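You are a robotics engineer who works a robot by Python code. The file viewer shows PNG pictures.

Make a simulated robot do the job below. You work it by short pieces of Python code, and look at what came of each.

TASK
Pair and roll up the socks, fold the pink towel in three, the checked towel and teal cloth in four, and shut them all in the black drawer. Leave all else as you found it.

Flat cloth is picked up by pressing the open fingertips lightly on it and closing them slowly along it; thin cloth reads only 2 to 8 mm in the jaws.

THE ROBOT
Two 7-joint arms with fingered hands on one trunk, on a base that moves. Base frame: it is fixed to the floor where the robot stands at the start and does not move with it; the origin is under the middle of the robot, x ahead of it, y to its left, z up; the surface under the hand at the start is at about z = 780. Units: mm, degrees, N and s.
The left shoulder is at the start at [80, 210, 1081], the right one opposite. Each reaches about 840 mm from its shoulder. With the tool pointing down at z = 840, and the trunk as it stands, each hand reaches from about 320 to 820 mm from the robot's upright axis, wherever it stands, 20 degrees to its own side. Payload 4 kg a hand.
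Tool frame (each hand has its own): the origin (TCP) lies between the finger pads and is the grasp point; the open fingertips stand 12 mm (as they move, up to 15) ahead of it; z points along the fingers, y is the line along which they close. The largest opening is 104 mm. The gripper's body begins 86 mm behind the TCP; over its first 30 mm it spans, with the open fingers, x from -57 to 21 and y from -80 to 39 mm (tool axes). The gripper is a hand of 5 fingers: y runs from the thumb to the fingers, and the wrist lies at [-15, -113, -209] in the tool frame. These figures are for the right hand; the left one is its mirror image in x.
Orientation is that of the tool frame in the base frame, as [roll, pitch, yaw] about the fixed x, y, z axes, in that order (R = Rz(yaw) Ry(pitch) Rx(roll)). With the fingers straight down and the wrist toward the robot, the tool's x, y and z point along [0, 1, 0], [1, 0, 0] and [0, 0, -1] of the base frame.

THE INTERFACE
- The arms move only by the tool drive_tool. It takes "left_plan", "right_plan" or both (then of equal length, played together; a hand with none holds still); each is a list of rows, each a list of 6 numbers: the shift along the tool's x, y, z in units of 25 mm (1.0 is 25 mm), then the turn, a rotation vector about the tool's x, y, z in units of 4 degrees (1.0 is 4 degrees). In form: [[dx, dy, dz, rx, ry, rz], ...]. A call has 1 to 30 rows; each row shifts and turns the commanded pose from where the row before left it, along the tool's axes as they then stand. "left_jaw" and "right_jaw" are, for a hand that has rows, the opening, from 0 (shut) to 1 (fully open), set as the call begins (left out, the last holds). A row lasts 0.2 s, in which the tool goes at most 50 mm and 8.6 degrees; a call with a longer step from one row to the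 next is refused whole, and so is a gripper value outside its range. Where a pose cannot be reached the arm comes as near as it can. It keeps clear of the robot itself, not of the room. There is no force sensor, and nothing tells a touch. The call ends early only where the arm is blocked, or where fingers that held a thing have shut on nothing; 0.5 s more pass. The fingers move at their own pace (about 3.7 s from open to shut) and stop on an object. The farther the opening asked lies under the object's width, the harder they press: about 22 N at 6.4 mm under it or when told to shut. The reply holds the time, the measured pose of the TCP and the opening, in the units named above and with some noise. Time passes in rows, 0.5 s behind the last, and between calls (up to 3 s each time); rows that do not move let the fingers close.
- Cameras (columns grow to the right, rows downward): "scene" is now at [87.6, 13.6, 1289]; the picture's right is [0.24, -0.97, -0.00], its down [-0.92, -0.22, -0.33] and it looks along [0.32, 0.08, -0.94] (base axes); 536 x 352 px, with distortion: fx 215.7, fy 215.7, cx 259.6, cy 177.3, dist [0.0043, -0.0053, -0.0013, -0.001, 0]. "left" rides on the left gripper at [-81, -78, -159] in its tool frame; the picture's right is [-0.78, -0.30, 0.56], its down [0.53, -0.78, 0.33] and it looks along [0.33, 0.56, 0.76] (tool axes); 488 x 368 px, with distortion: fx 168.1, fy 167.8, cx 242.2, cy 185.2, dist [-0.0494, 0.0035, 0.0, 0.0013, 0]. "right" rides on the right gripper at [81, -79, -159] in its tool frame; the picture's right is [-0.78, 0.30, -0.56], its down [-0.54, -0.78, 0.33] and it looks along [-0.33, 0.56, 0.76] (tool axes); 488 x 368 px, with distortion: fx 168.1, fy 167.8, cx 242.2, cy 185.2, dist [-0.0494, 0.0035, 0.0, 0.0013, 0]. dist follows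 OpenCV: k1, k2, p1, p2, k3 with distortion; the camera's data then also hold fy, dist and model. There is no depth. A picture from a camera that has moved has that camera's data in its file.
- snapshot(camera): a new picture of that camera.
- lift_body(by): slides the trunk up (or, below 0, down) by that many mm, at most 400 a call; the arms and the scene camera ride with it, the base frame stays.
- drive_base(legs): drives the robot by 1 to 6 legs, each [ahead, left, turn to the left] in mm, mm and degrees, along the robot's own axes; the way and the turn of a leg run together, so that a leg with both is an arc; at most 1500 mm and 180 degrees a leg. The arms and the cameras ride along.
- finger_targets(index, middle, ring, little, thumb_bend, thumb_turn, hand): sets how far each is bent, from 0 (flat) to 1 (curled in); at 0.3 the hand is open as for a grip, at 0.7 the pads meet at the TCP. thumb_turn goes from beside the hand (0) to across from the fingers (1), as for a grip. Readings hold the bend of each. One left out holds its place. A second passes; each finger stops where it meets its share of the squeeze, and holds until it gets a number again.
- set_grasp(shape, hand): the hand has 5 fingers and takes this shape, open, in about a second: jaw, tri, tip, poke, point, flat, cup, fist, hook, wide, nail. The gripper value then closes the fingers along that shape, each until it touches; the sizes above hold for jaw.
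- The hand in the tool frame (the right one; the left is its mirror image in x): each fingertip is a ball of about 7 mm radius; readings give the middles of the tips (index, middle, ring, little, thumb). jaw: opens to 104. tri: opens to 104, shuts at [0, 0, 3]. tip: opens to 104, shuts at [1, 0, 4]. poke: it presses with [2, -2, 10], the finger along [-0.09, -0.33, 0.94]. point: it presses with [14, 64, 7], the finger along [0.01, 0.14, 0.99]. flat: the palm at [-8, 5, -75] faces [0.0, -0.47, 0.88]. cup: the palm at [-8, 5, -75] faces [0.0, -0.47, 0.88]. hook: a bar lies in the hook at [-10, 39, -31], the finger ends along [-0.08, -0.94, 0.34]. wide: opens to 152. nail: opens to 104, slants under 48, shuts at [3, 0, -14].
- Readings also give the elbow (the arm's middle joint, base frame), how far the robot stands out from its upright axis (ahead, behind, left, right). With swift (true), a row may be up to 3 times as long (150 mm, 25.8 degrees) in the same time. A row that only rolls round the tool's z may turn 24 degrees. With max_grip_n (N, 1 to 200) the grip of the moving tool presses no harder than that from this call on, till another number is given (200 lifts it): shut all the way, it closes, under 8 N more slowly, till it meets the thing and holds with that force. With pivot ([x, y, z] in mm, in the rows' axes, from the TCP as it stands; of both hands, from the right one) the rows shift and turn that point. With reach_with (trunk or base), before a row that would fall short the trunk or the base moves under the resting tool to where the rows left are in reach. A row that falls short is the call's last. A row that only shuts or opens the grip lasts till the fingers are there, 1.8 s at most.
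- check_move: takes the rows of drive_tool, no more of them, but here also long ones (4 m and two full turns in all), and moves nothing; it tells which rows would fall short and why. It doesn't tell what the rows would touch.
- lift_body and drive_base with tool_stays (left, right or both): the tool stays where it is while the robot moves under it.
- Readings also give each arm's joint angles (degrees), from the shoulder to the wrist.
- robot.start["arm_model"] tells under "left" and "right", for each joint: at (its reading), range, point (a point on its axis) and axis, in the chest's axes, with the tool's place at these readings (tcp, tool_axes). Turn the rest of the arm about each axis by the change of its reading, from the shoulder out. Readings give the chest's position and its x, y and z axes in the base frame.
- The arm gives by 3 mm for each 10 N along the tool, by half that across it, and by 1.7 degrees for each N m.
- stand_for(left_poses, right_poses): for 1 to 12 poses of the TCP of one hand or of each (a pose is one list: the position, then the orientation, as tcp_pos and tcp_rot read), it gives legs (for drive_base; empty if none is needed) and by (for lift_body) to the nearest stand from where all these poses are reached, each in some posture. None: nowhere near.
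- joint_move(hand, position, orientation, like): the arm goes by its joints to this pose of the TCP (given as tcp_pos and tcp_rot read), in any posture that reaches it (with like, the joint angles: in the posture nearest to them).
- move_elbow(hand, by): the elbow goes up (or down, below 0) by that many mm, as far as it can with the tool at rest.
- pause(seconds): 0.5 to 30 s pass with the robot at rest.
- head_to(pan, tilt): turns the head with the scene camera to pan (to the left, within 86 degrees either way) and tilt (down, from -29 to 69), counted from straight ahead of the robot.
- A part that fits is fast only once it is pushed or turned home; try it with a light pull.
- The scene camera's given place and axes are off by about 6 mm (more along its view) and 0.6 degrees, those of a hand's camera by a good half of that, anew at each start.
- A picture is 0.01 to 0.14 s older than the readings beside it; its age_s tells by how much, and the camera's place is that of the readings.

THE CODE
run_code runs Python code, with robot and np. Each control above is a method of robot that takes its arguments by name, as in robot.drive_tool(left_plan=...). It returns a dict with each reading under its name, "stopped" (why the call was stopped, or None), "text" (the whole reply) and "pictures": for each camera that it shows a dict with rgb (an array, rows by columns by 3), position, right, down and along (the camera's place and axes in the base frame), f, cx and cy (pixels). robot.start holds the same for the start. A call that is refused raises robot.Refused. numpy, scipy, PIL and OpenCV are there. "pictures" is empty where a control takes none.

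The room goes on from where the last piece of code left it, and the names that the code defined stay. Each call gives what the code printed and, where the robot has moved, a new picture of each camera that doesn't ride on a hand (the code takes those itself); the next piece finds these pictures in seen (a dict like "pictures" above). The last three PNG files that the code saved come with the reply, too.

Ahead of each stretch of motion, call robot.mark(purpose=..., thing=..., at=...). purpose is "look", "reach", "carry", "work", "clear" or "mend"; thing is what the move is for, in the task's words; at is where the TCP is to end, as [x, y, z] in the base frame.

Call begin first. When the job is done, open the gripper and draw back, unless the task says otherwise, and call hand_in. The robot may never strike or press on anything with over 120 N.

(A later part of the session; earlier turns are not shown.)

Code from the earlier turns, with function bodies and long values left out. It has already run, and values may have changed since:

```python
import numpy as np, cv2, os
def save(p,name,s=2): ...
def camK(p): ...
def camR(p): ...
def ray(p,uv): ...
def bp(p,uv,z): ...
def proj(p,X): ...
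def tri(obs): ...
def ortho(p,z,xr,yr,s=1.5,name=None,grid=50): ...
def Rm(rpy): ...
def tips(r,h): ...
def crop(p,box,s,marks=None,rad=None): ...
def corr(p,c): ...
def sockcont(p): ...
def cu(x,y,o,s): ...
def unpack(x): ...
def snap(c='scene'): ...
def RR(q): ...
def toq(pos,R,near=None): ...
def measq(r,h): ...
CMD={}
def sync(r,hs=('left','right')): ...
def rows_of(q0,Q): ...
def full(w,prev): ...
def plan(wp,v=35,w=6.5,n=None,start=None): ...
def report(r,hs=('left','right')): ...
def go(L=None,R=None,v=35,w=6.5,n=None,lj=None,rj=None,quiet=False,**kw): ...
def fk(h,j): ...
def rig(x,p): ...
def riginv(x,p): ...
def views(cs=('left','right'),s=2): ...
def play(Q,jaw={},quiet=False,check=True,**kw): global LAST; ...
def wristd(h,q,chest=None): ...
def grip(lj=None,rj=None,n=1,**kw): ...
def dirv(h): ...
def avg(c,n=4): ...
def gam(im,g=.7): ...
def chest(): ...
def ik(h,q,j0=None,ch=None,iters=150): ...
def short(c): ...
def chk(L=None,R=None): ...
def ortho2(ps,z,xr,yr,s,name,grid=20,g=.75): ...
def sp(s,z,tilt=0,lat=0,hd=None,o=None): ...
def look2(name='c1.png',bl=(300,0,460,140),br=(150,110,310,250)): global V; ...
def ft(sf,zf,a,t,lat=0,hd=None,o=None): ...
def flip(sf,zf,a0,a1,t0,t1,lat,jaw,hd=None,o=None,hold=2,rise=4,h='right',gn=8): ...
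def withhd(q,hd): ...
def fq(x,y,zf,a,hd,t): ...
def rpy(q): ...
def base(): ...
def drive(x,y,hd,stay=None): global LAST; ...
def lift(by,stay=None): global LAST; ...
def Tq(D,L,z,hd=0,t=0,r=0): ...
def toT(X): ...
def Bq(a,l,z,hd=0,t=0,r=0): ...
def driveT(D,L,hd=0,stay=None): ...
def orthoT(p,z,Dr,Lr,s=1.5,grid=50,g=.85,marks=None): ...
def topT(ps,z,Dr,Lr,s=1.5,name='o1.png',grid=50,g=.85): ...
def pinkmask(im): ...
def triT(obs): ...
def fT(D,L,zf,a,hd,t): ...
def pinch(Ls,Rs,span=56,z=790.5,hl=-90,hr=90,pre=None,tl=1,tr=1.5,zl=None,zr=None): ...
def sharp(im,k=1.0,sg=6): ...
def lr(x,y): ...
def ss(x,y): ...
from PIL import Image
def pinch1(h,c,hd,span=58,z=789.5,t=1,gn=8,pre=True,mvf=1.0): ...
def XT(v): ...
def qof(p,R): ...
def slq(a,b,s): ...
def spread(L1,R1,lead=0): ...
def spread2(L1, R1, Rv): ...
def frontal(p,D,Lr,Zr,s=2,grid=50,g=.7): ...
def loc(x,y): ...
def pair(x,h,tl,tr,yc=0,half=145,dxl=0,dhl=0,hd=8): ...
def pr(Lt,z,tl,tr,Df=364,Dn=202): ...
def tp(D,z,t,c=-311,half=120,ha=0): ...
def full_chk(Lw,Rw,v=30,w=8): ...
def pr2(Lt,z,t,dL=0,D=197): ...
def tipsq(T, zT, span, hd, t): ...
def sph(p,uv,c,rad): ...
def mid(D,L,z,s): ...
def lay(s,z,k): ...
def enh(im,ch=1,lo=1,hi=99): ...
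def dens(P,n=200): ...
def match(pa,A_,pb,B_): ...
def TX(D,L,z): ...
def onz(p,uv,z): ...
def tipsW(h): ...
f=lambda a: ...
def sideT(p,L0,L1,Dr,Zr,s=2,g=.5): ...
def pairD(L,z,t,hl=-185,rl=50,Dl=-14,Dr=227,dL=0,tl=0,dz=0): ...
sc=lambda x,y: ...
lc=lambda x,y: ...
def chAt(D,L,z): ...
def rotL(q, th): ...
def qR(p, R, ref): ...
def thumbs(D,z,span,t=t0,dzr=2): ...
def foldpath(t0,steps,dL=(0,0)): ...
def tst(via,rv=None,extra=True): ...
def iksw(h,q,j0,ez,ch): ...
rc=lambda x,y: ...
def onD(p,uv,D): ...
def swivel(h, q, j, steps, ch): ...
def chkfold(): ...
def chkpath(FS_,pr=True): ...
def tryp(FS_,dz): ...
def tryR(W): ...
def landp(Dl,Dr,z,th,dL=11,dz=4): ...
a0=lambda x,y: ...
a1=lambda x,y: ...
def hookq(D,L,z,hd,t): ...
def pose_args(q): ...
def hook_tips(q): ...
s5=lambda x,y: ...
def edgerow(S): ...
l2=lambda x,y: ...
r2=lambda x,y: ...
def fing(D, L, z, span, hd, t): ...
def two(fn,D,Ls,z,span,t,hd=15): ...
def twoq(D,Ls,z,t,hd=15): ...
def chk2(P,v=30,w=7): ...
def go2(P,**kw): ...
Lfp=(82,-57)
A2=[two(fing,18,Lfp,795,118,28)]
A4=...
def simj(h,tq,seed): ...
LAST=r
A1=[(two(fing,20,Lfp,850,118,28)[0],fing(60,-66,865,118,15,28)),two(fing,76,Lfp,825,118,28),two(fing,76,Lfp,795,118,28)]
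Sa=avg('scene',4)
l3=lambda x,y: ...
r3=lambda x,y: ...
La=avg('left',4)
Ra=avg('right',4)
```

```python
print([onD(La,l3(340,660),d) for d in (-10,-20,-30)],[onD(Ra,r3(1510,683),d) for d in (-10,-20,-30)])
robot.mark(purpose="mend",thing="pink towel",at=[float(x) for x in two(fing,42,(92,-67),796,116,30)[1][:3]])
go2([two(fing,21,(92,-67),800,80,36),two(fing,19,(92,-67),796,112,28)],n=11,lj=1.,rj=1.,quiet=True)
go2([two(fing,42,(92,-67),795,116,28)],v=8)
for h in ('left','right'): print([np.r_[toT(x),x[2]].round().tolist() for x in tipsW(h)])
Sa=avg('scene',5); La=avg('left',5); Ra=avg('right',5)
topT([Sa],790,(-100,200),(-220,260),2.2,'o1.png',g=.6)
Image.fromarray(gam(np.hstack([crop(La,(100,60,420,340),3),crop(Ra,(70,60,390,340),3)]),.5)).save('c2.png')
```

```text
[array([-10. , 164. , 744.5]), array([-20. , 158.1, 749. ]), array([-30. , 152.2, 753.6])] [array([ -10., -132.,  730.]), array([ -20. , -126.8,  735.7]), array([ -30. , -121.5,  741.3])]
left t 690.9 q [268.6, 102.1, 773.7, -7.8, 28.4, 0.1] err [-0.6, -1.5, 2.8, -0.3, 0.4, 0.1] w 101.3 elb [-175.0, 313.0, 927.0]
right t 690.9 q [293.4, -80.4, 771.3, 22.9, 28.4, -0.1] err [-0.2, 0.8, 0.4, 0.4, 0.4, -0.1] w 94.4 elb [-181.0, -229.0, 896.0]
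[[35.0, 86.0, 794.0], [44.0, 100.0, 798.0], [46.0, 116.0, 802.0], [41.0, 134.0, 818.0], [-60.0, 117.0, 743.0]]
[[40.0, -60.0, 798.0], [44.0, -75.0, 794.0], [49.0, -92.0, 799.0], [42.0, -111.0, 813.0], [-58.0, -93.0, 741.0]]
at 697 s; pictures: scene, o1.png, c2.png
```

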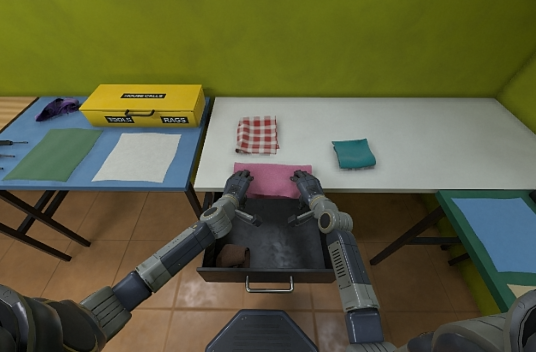

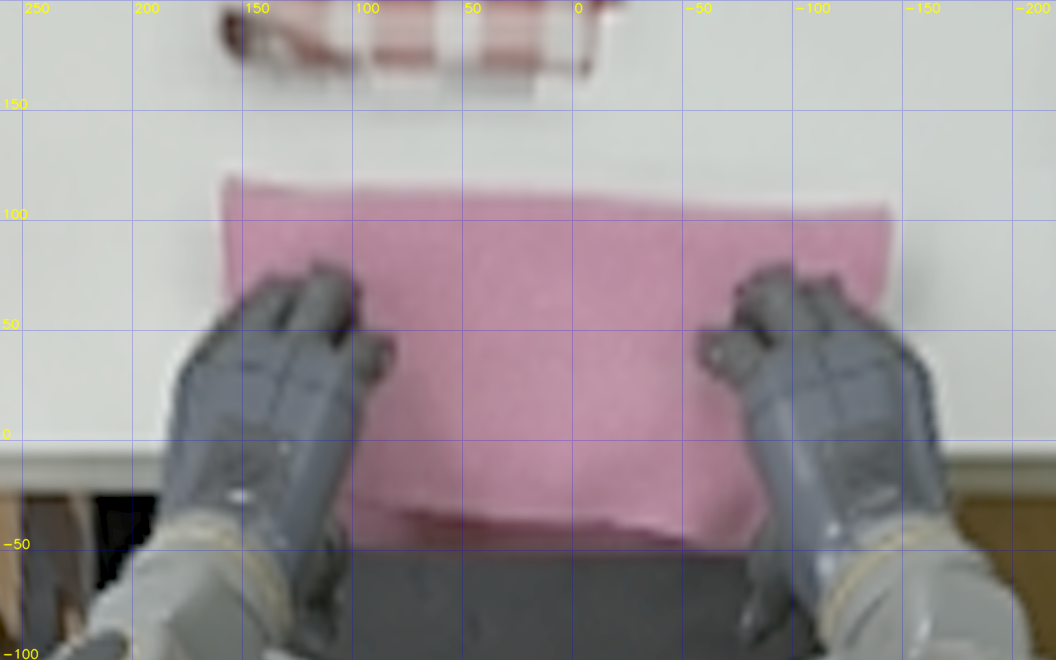

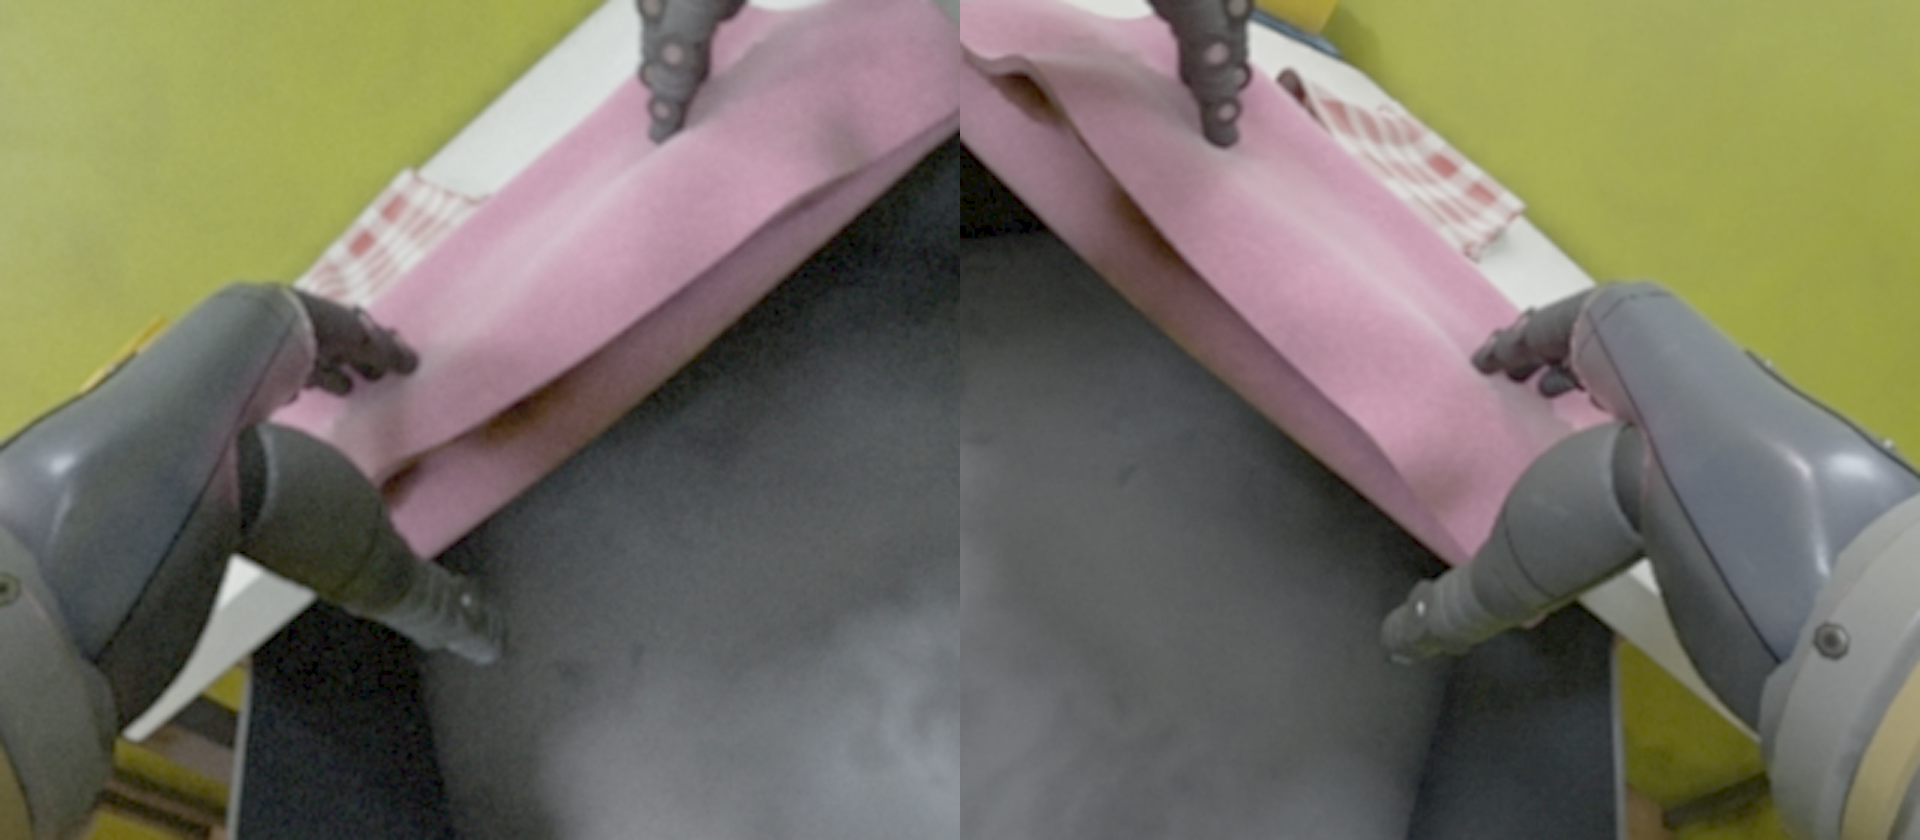

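```python
def edgeS(S,cols,r0,r1):
    out=[]
    for c in cols:
        a=S['rgb'][r0:r1,c-1:c+2].astype(float).mean(1); m=a[:,0]-a[:,1]; thr=m[:3].mean()*.3
        i=np.where(m>thr)[0].max(); out.append(np.array([c,r0+i+(m[i]-thr)/(m[i]-m[i+1])]))
    return out
Sa=avg('scene',8); eS=edgeS(Sa,[256,264,272,280,288],185,210); print(np.round(eS,1).tolist())
match(Sa,eS,La,[l3(432,560),l3(540,482),l3(660,383),l3(800,265),l3(950,145)])
match(Sa,eS,Ra,[r3(962,150),r3(1100,272),r3(1230,385),r3(1350,480),r3(1455,568)])
print([onD(La,l3(432,560),d) for d in (-15,-25,-35)],[onD(Ra,r3(1455,568),d) for d in (-15,-25,-35)])
```

```text
[[256.0, 197.7], [264.0, 197.4], [272.0, 197.6], [280.0, 197.6], [288.0, 197.8]]
(array([-17.6,  69.9, 741. ]), array([0.1, 0.3]))
(array([-13.6,  39.5, 737.5]), array([0. , 0.2]))
(array([-15.6,   9. , 739.2]), array([0., 0.]))
(array([-15.8, -21.3, 739.5]), array([0. , 0.1]))
(array([-16.5, -51.4, 739.7]), array([0. , 0.1]))
(array([-21.2,  69.4, 747. ]), array([0. , 0.1]))
(array([-17.4,  39.5, 743.2]), array([0., 0.]))
(array([-17.3,   9.1, 742.2]), array([0. , 0.2]))
(array([-18.4, -20.9, 743.9]), array([0. , 0.2]))
(array([-21.7, -50.1, 747.6]), array([0.1, 0.2]))
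[array([-15. , 126.7, 742.7]), array([-25. , 122.4, 751.1]), array([-35. , 118.1, 759.6])] [array([ -15. , -103. ,  740.2]), array([-25. , -98.9, 749.2]), array([-35. , -94.9, 758.1])]
at 702 s; pictures: none, as the robot has not moved
```

```python
go2([two(fing,61,(92,-67),795,116,28)],v=8)
Sa=avg('scene',8); La=avg('left',5); Ra=avg('right',5)
topT([Sa],790,(-100,200),(-220,260),2.2,'o1.png',g=.6)
Image.fromarray(gam(np.hstack([crop(La,(100,60,420,340),3),crop(Ra,(70,60,390,340),3)]),.5)).save('c2.png')
eS=edgeS(Sa,[256,264,272,280,288],183,210); print(np.round(eS,1).tolist())
```

```text
left t 705.3 q [287.5, 103.9, 773.7, -7.8, 28.5, 0.0] err [-0.6, -2.2, 2.8, -0.3, 0.5, 0.0] w 101.0 elb [-156.0, 314.0, 932.0]
right t 705.3 q [312.2, -77.7, 773.5, 22.9, 28.8, -0.1] err [-0.2, 1.0, 2.6, 0.4, 0.8, -0.1] w 95.0 elb [-163.0, -224.0, 896.0]
[[256.0, 195.6], [264.0, 195.5], [272.0, 195.7], [280.0, 195.9], [288.0, 196.4]]
at 712 s; pictures: scene, o1.png, c2.png
```

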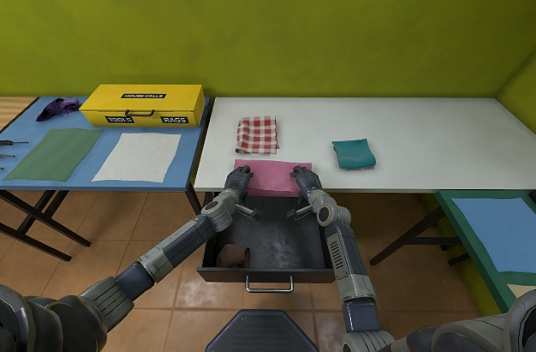

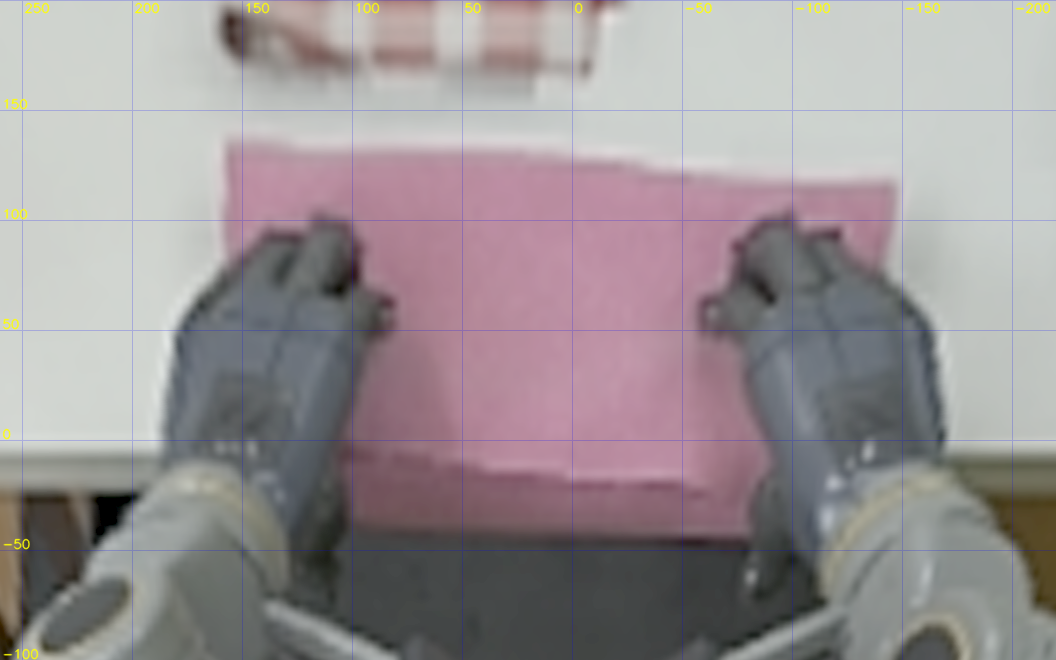

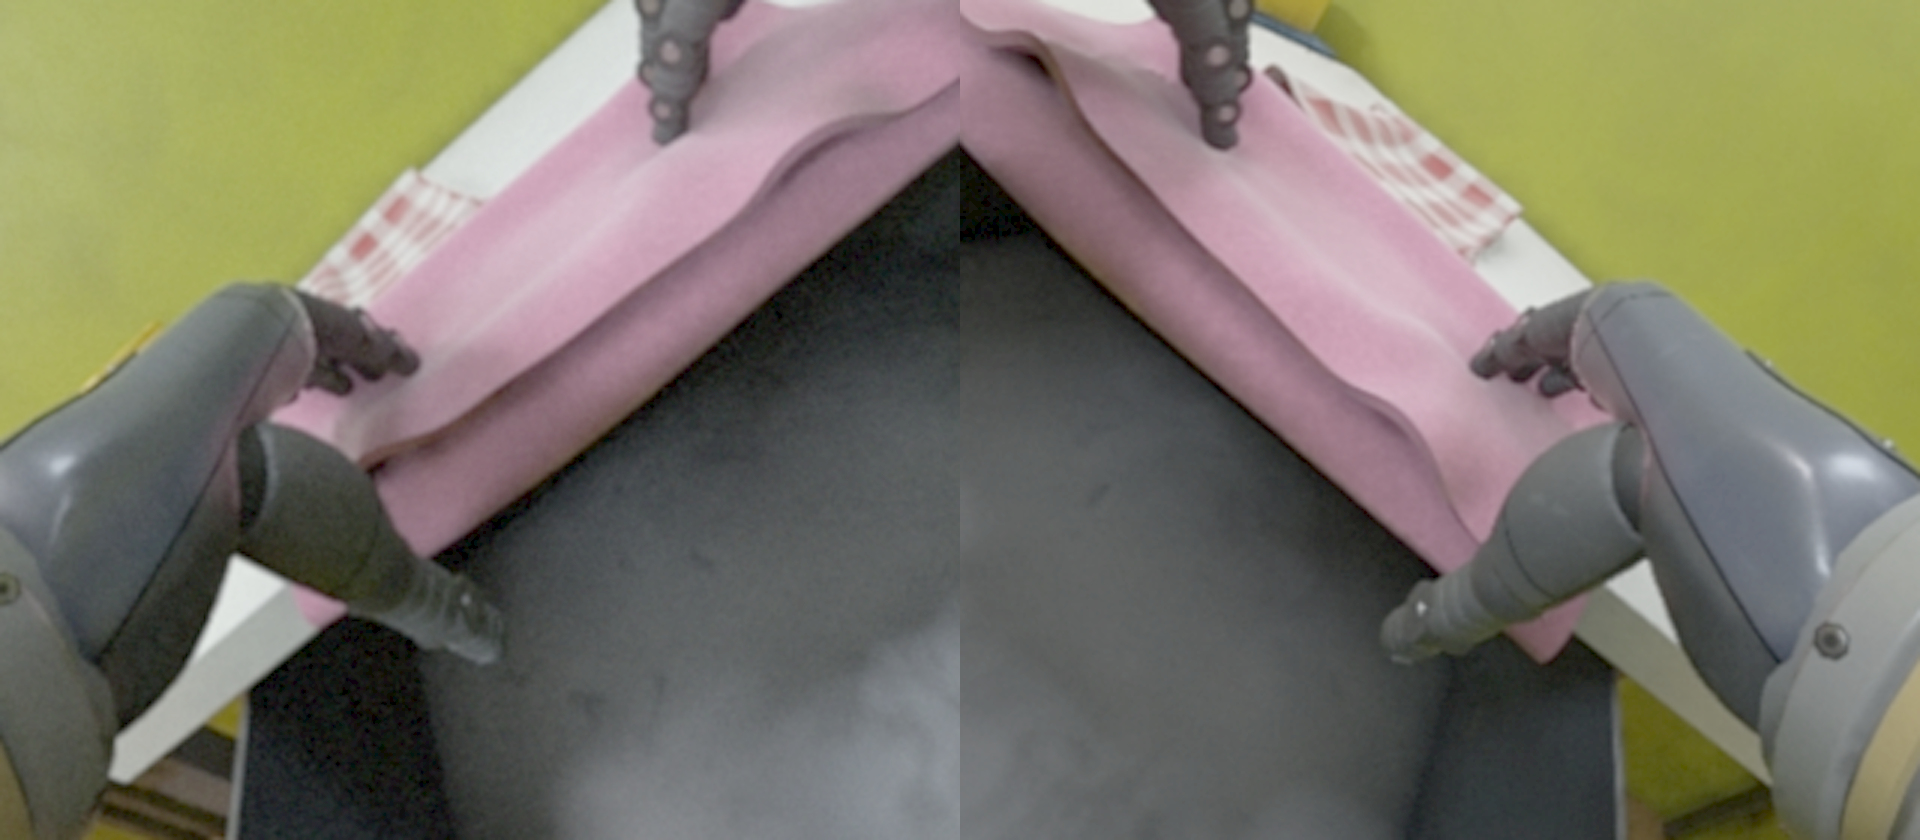

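```python
Lp=(116,-92)
robot.mark(purpose="reach",thing="pink towel",at=[float(x) for x in two(tipsq,-13,Lp,777,20,52)[1][:3]])
go2([two(fing,61,(92,-67),798,116,46)],n=4,quiet=True)
go2([two(fing,61,(94,-69),799,98,49)],n=4,lj=84/104,rj=84/104,quiet=True)
Lp=(111,-87)
go2([two(tipsq,-5,Lp,738,84,51),two(tipsq,-12.5,Lp,752,66,51),two(tipsq,-14,Lp,768,54,44)],n=9,lj=40/104,rj=40/104)
for h in ('left','right'): print([np.r_[toT(x),x[2]].round().tolist() for x in tipsW(h)])
La=avg('left',3); Ra=avg('right',3)
Image.fromarray(gam(np.hstack([crop(La,(100,60,420,340),3),crop(Ra,(70,60,390,340),3)]),.5)).save('c2.png')
```

```text
left t 719.1 q [280.6, 104.7, 789.5, -7.5, 44.4, 0.1] err [0.1, -1.3, 0.2, 0.0, 0.4, 0.1] w 30.7 elb [-238.0, 204.0, 895.0]
right t 719.1 q [305.3, -82.0, 788.0, 22.8, 43.9, -0.1] err [0.1, -0.4, -1.3, 0.3, -0.1, -0.1] w 34.3 elb [-195.0, -232.0, 896.0]
[[18.0, 95.0, 802.0], [22.0, 111.0, 801.0], [21.0, 128.0, 801.0], [18.0, 145.0, 811.0], [-11.0, 109.0, 772.0]]
[[23.0, -71.0, 804.0], [25.0, -88.0, 803.0], [25.0, -106.0, 802.0], [21.0, -121.0, 813.0], [-10.0, -87.0, 772.0]]
at 719 s; pictures: scene, c2.png
```

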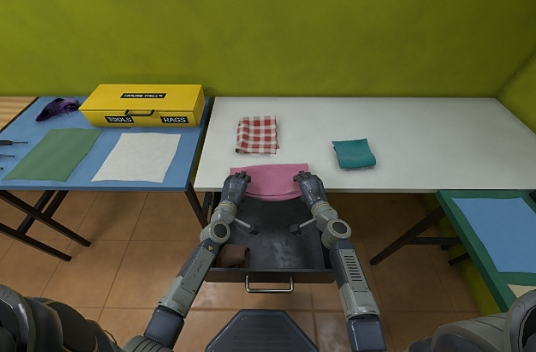

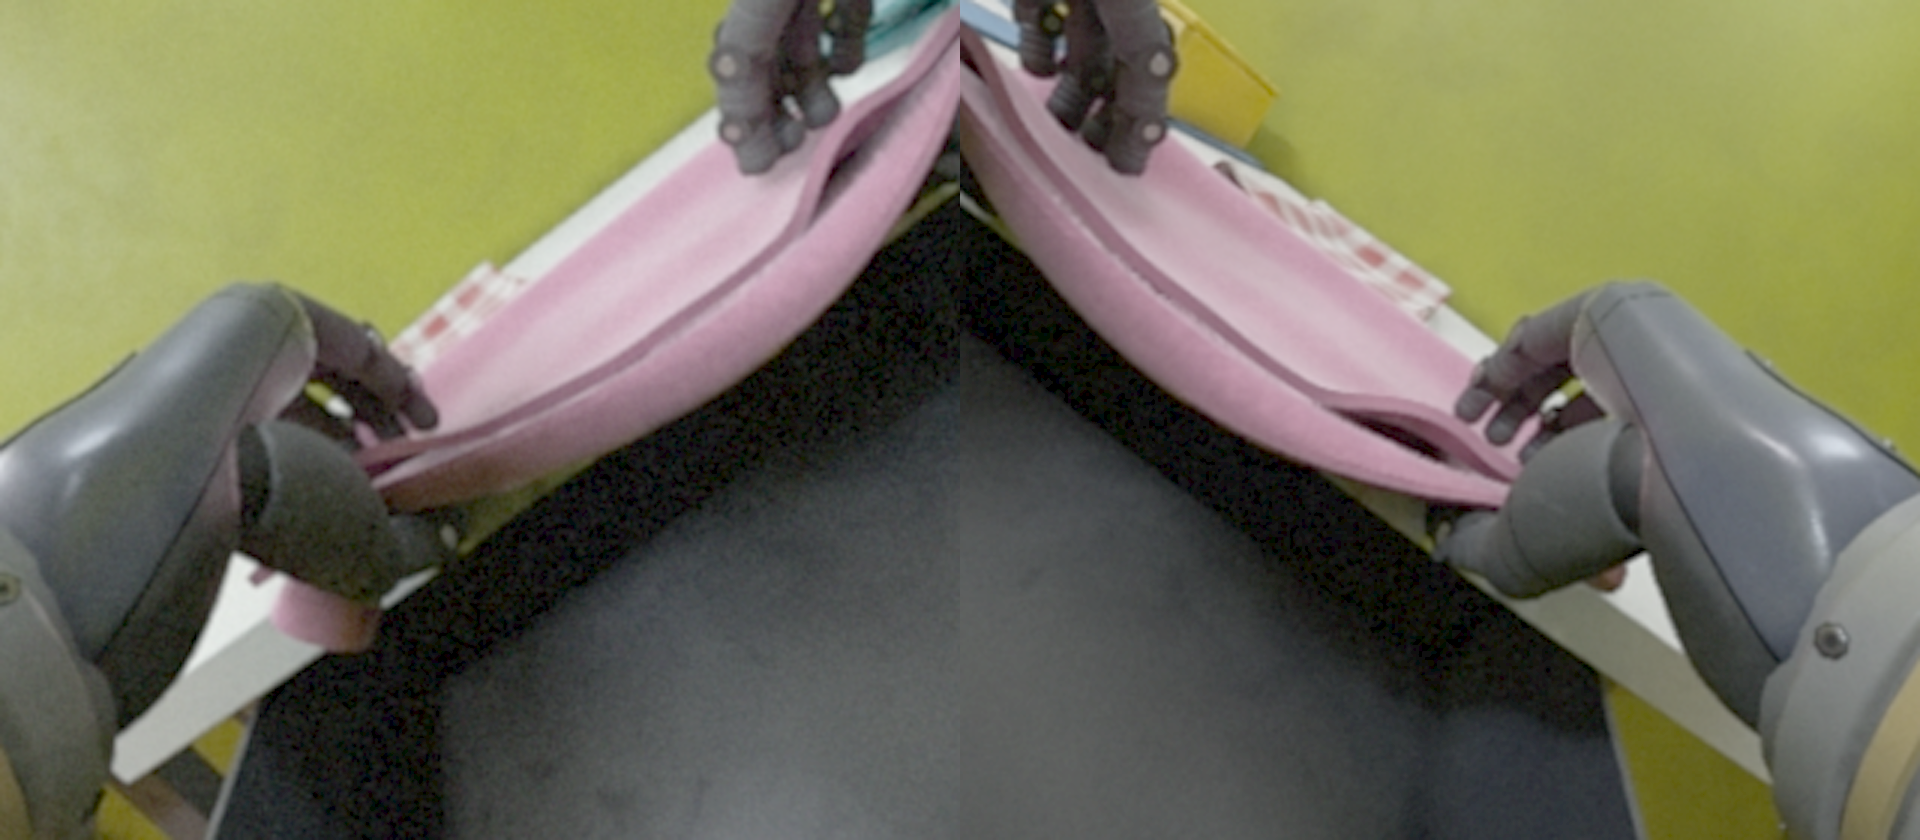

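```python
Sa=avg('scene',5); topT([Sa],792,(-100,200),(-220,260),2.2,'o1.png',g=.6)
go2([two(tipsq,-14,Lp,774,36,46),two(tipsq,-13,Lp,779,20,50)],n=6,lj=0,rj=0,max_grip_n=8,quiet=True)
r=grip(0,0); print(r['left_fingertips'],r['right_fingertips'])
La=avg('left',3); Ra=avg('right',3)
Image.fromarray(gam(np.hstack([crop(La,(100,60,420,340),3),crop(Ra,(70,60,390,340),3)]),.5)).save('c2.png')
```

```text
left t 721.7 q [268.5, 106.7, 789.9, -7.5, 50.1, -0.2] err [0.2, -1.2, 1.0, 0.0, 0.1, -0.2] w 11.6 elb [-243.0, 240.0, 900.0]
right t 721.7 q [294.0, -86.6, 788.2, 22.2, 49.9, 0.3] err [0.1, -0.1, -0.7, -0.3, -0.1, 0.3] w 18.8 elb [-208.0, -236.0, 897.0]
[[-6.2, 13.6, 3.9], [11.1, 12.0, 4.3], [26.1, 10.8, 1.4], [43.1, 10.8, -12.5], [-0.8, -8.8, 1.9]] [[6.1, 16.3, 3.3], [-10.6, 15.7, 4.0], [-28.2, 14.3, -0.5], [-43.1, 14.4, -13.0], [0.7, -5.4, -0.1]]
at 722 s; pictures: scene, o1.png, c2.png
```

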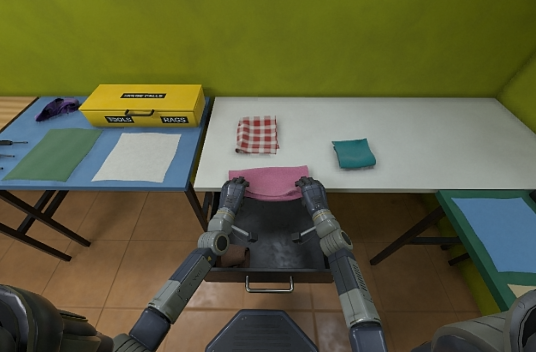

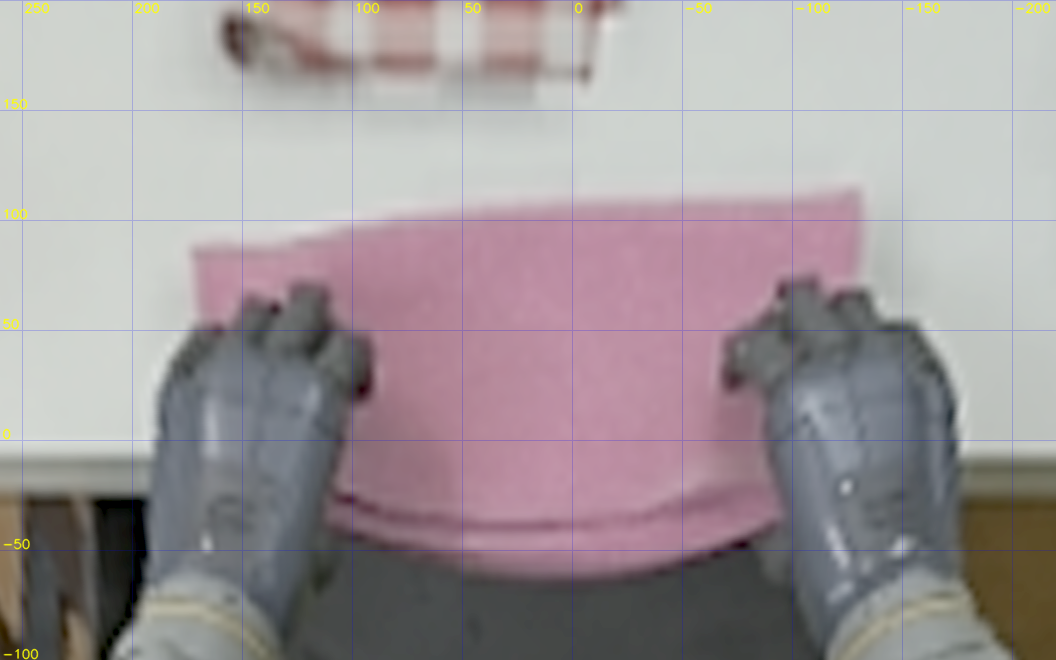

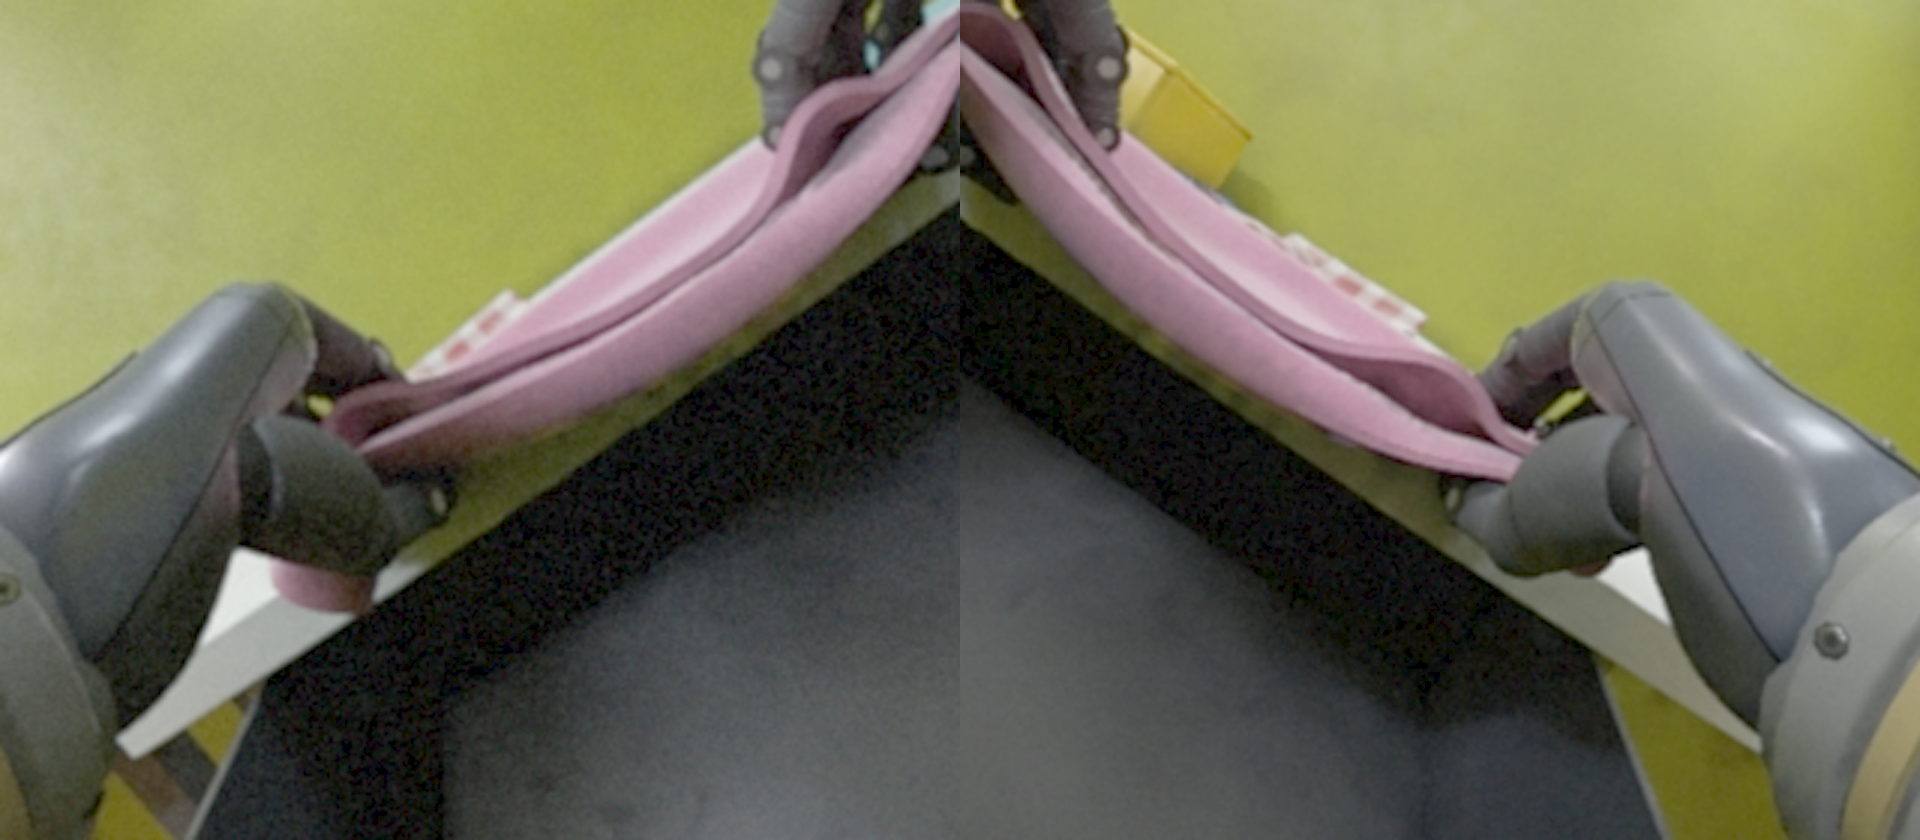

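```python
L0=(toT(CMD['left'])[1],toT(CMD['right'])[1]); print(L0)
def sh(d): return (L0[0]+d,L0[1]+d)
B1=[twoq(-16,sh(0),815,47),twoq(-40,sh(-4),850,40),twoq(-68,sh(-12),864,34),twoq(-80,sh(-22),835,32),twoq(-68,sh(-30),770,32)]
B2=[twoq(-42,sh(-32),722,32),twoq(-42,sh(-32),700,29),twoq(-62,sh(-32),668,22),twoq(-88,sh(-32),639,15)]
robot.mark(purpose="carry",thing="pink towel",at=[float(x) for x in B2[-1][1][:3]])
if chk2(B1+B2,20,5):
    go2(B1,v=[12,16,16,16,22],w=5)
print(LAST['left_fingertips'],LAST['right_fingertips'])
Sa=avg('scene',3); La=avg('left',2); Ra=avg('right',2)
Image.fromarray(gam(crop(Sa,(180,150,360,300),6),.45)).save('c1.png')
Image.fromarray(gam(np.hstack([crop(La,(100,60,420,340),3),crop(Ra,(70,60,390,340),3)]),.5)).save('c2.png')
```

```text
(np.float64(110.03027736603151), np.float64(-86.03027736603148))
18 ['every row is in reach']
left t 725.8 q [213.8, 69.6, 769.7, -7.5, 32.1, -0.1] err [-0.3, -0.9, -0.3, -0.0, 0.1, -0.1] w 7.9 elb [-246.0, 270.0, 906.0]
right t 725.8 q [240.1, -124.0, 769.4, 22.5, 31.8, 0.1] err [0.4, -0.1, -0.6, 0.0, -0.2, 0.1] w 18.5 elb [-245.0, -250.0, 905.0]
[[-5.8, 11.5, 3.6], [11.3, 9.6, 4.0], [27.9, 4.9, 0.6], [43.0, 6.3, -11.4], [-0.5, -9.3, 2.1]] [[4.9, 16.2, 2.6], [-11.0, 15.8, 2.7], [-27.2, 13.4, 0.2], [-43.1, 14.4, -13.0], [0.7, -5.4, -0.1]]
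at 727 s; pictures: scene, c1.png, c2.png
```

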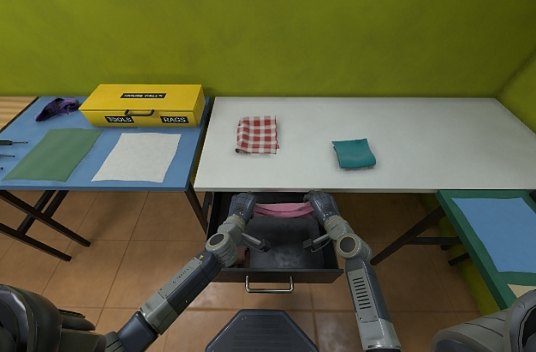

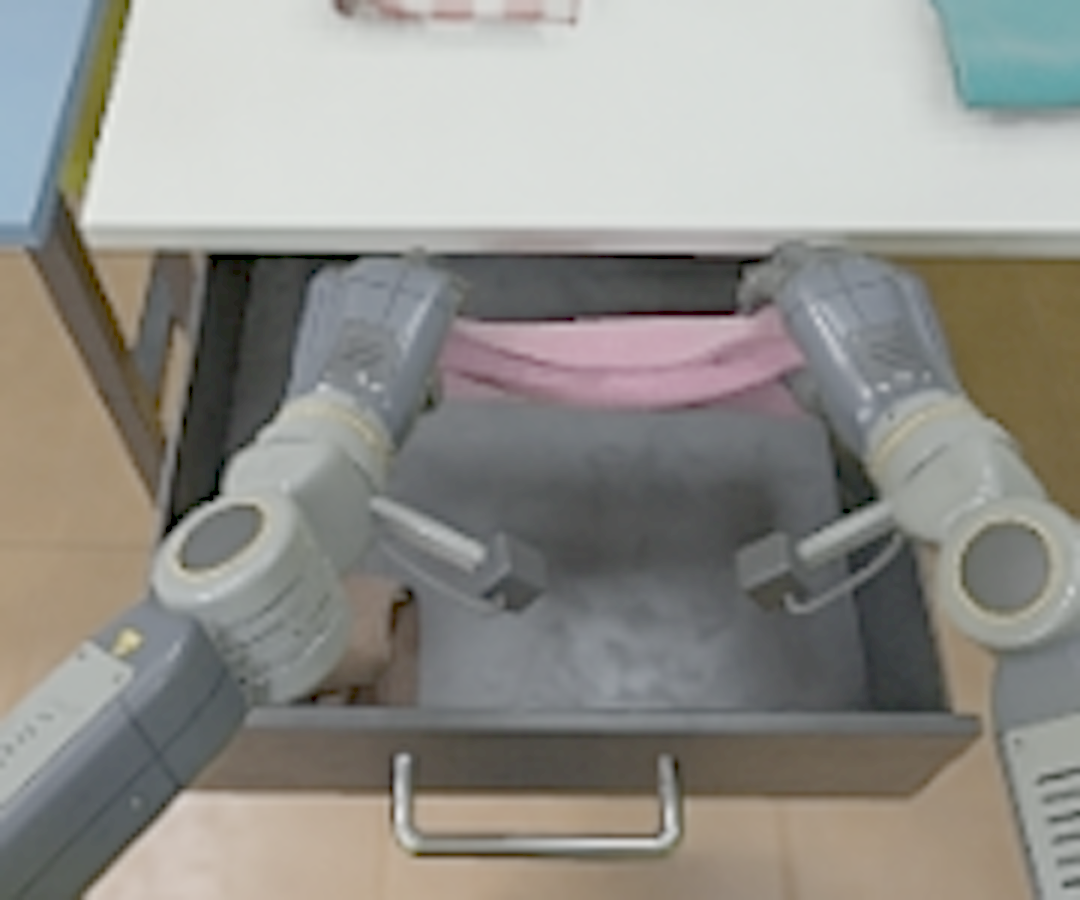

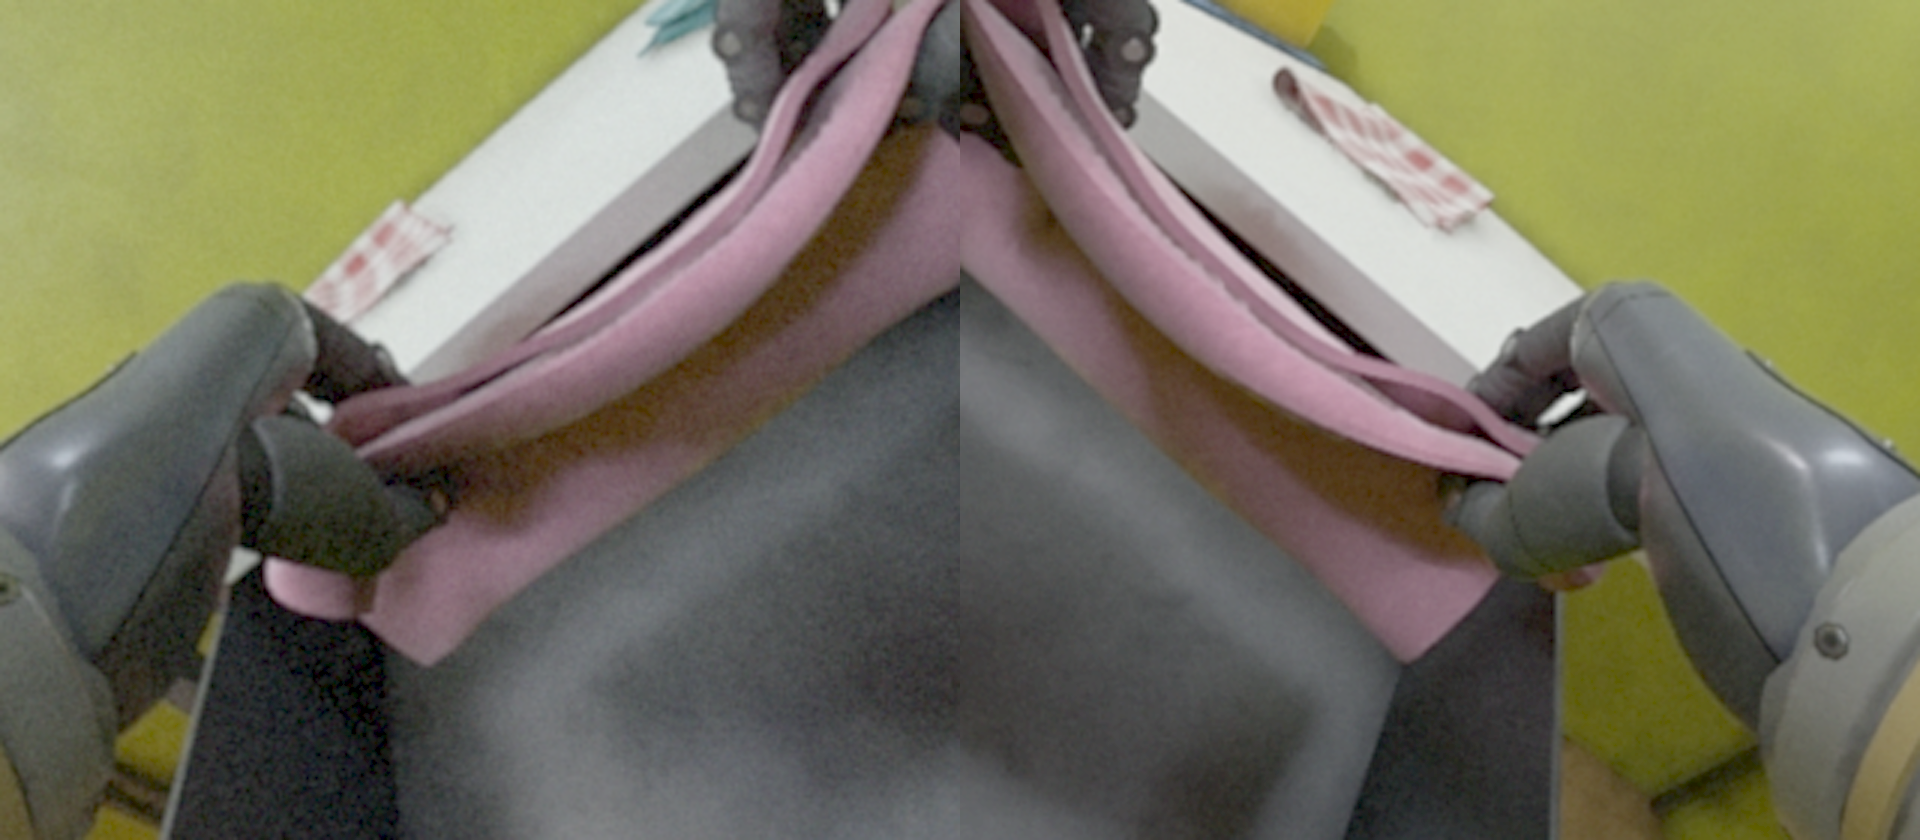

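```python
s6=lambda x,y: cu(x,y,(180,150),6)
match(Sa,[s6(470,400)],La,[l3(430,665),l3(520,590),l3(720,450),l3(950,295)])
match(Sa,[s6(770,413)],Ra,[r3(965,272),r3(1150,430),r3(1300,565),r3(1408,662)])
B2=[twoq(-44,sh(-14),730,32,9),twoq(-42,sh(-9),706,29,6),twoq(-60,sh(-8),672,22,5),twoq(-86,sh(-8),641,15,5)]
if chk2(B2,16,5):
    go2(B2,v=[18,14,14,12],w=5)
print(LAST['left_fingertips'],LAST['right_fingertips'])
Sa=avg('scene',3); La=avg('left',3); Ra=avg('right',3)
Image.fromarray(gam(crop(Sa,(180,150,360,300),6),.45)).save('c1.png')
Image.fromarray(gam(np.hstack([crop(La,(100,60,420,340),3),crop(Ra,(70,60,390,340),3)]),.45)).save('c2.png')
```

```text
(array([-72.6,  62. , 696.4]), array([0. , 0.1]))
(array([ -74.3, -128.8,  684.2]), array([0. , 0.1]))
10 ['every row is in reach']
left t 729.5 q [193.7, 89.3, 640.6, 2.4, 15.1, 0.1] err [0.3, -0.6, -0.4, -0.1, 0.1, 0.1] w 7.9 elb [-244.0, 195.0, 895.0]
right t 729.5 q [219.2, -103.8, 640.2, 12.3, 15.0, 0.2] err [0.2, 0.7, -0.8, -0.2, -0.0, 0.2] w 18.5 elb [-218.0, -227.0, 898.0]
[[-5.8, 9.5, 3.6], [11.0, 9.2, 2.4], [27.9, 4.9, 0.6], [43.0, 6.3, -11.4], [-0.5, -9.3, 2.1]] [[4.9, 16.2, 2.6], [-11.0, 15.8, 2.7], [-27.2, 13.4, 0.2], [-43.1, 14.4, -13.0], [0.5, -7.4, 0.3]]
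at 730 s; pictures: scene, c1.png, c2.png
```

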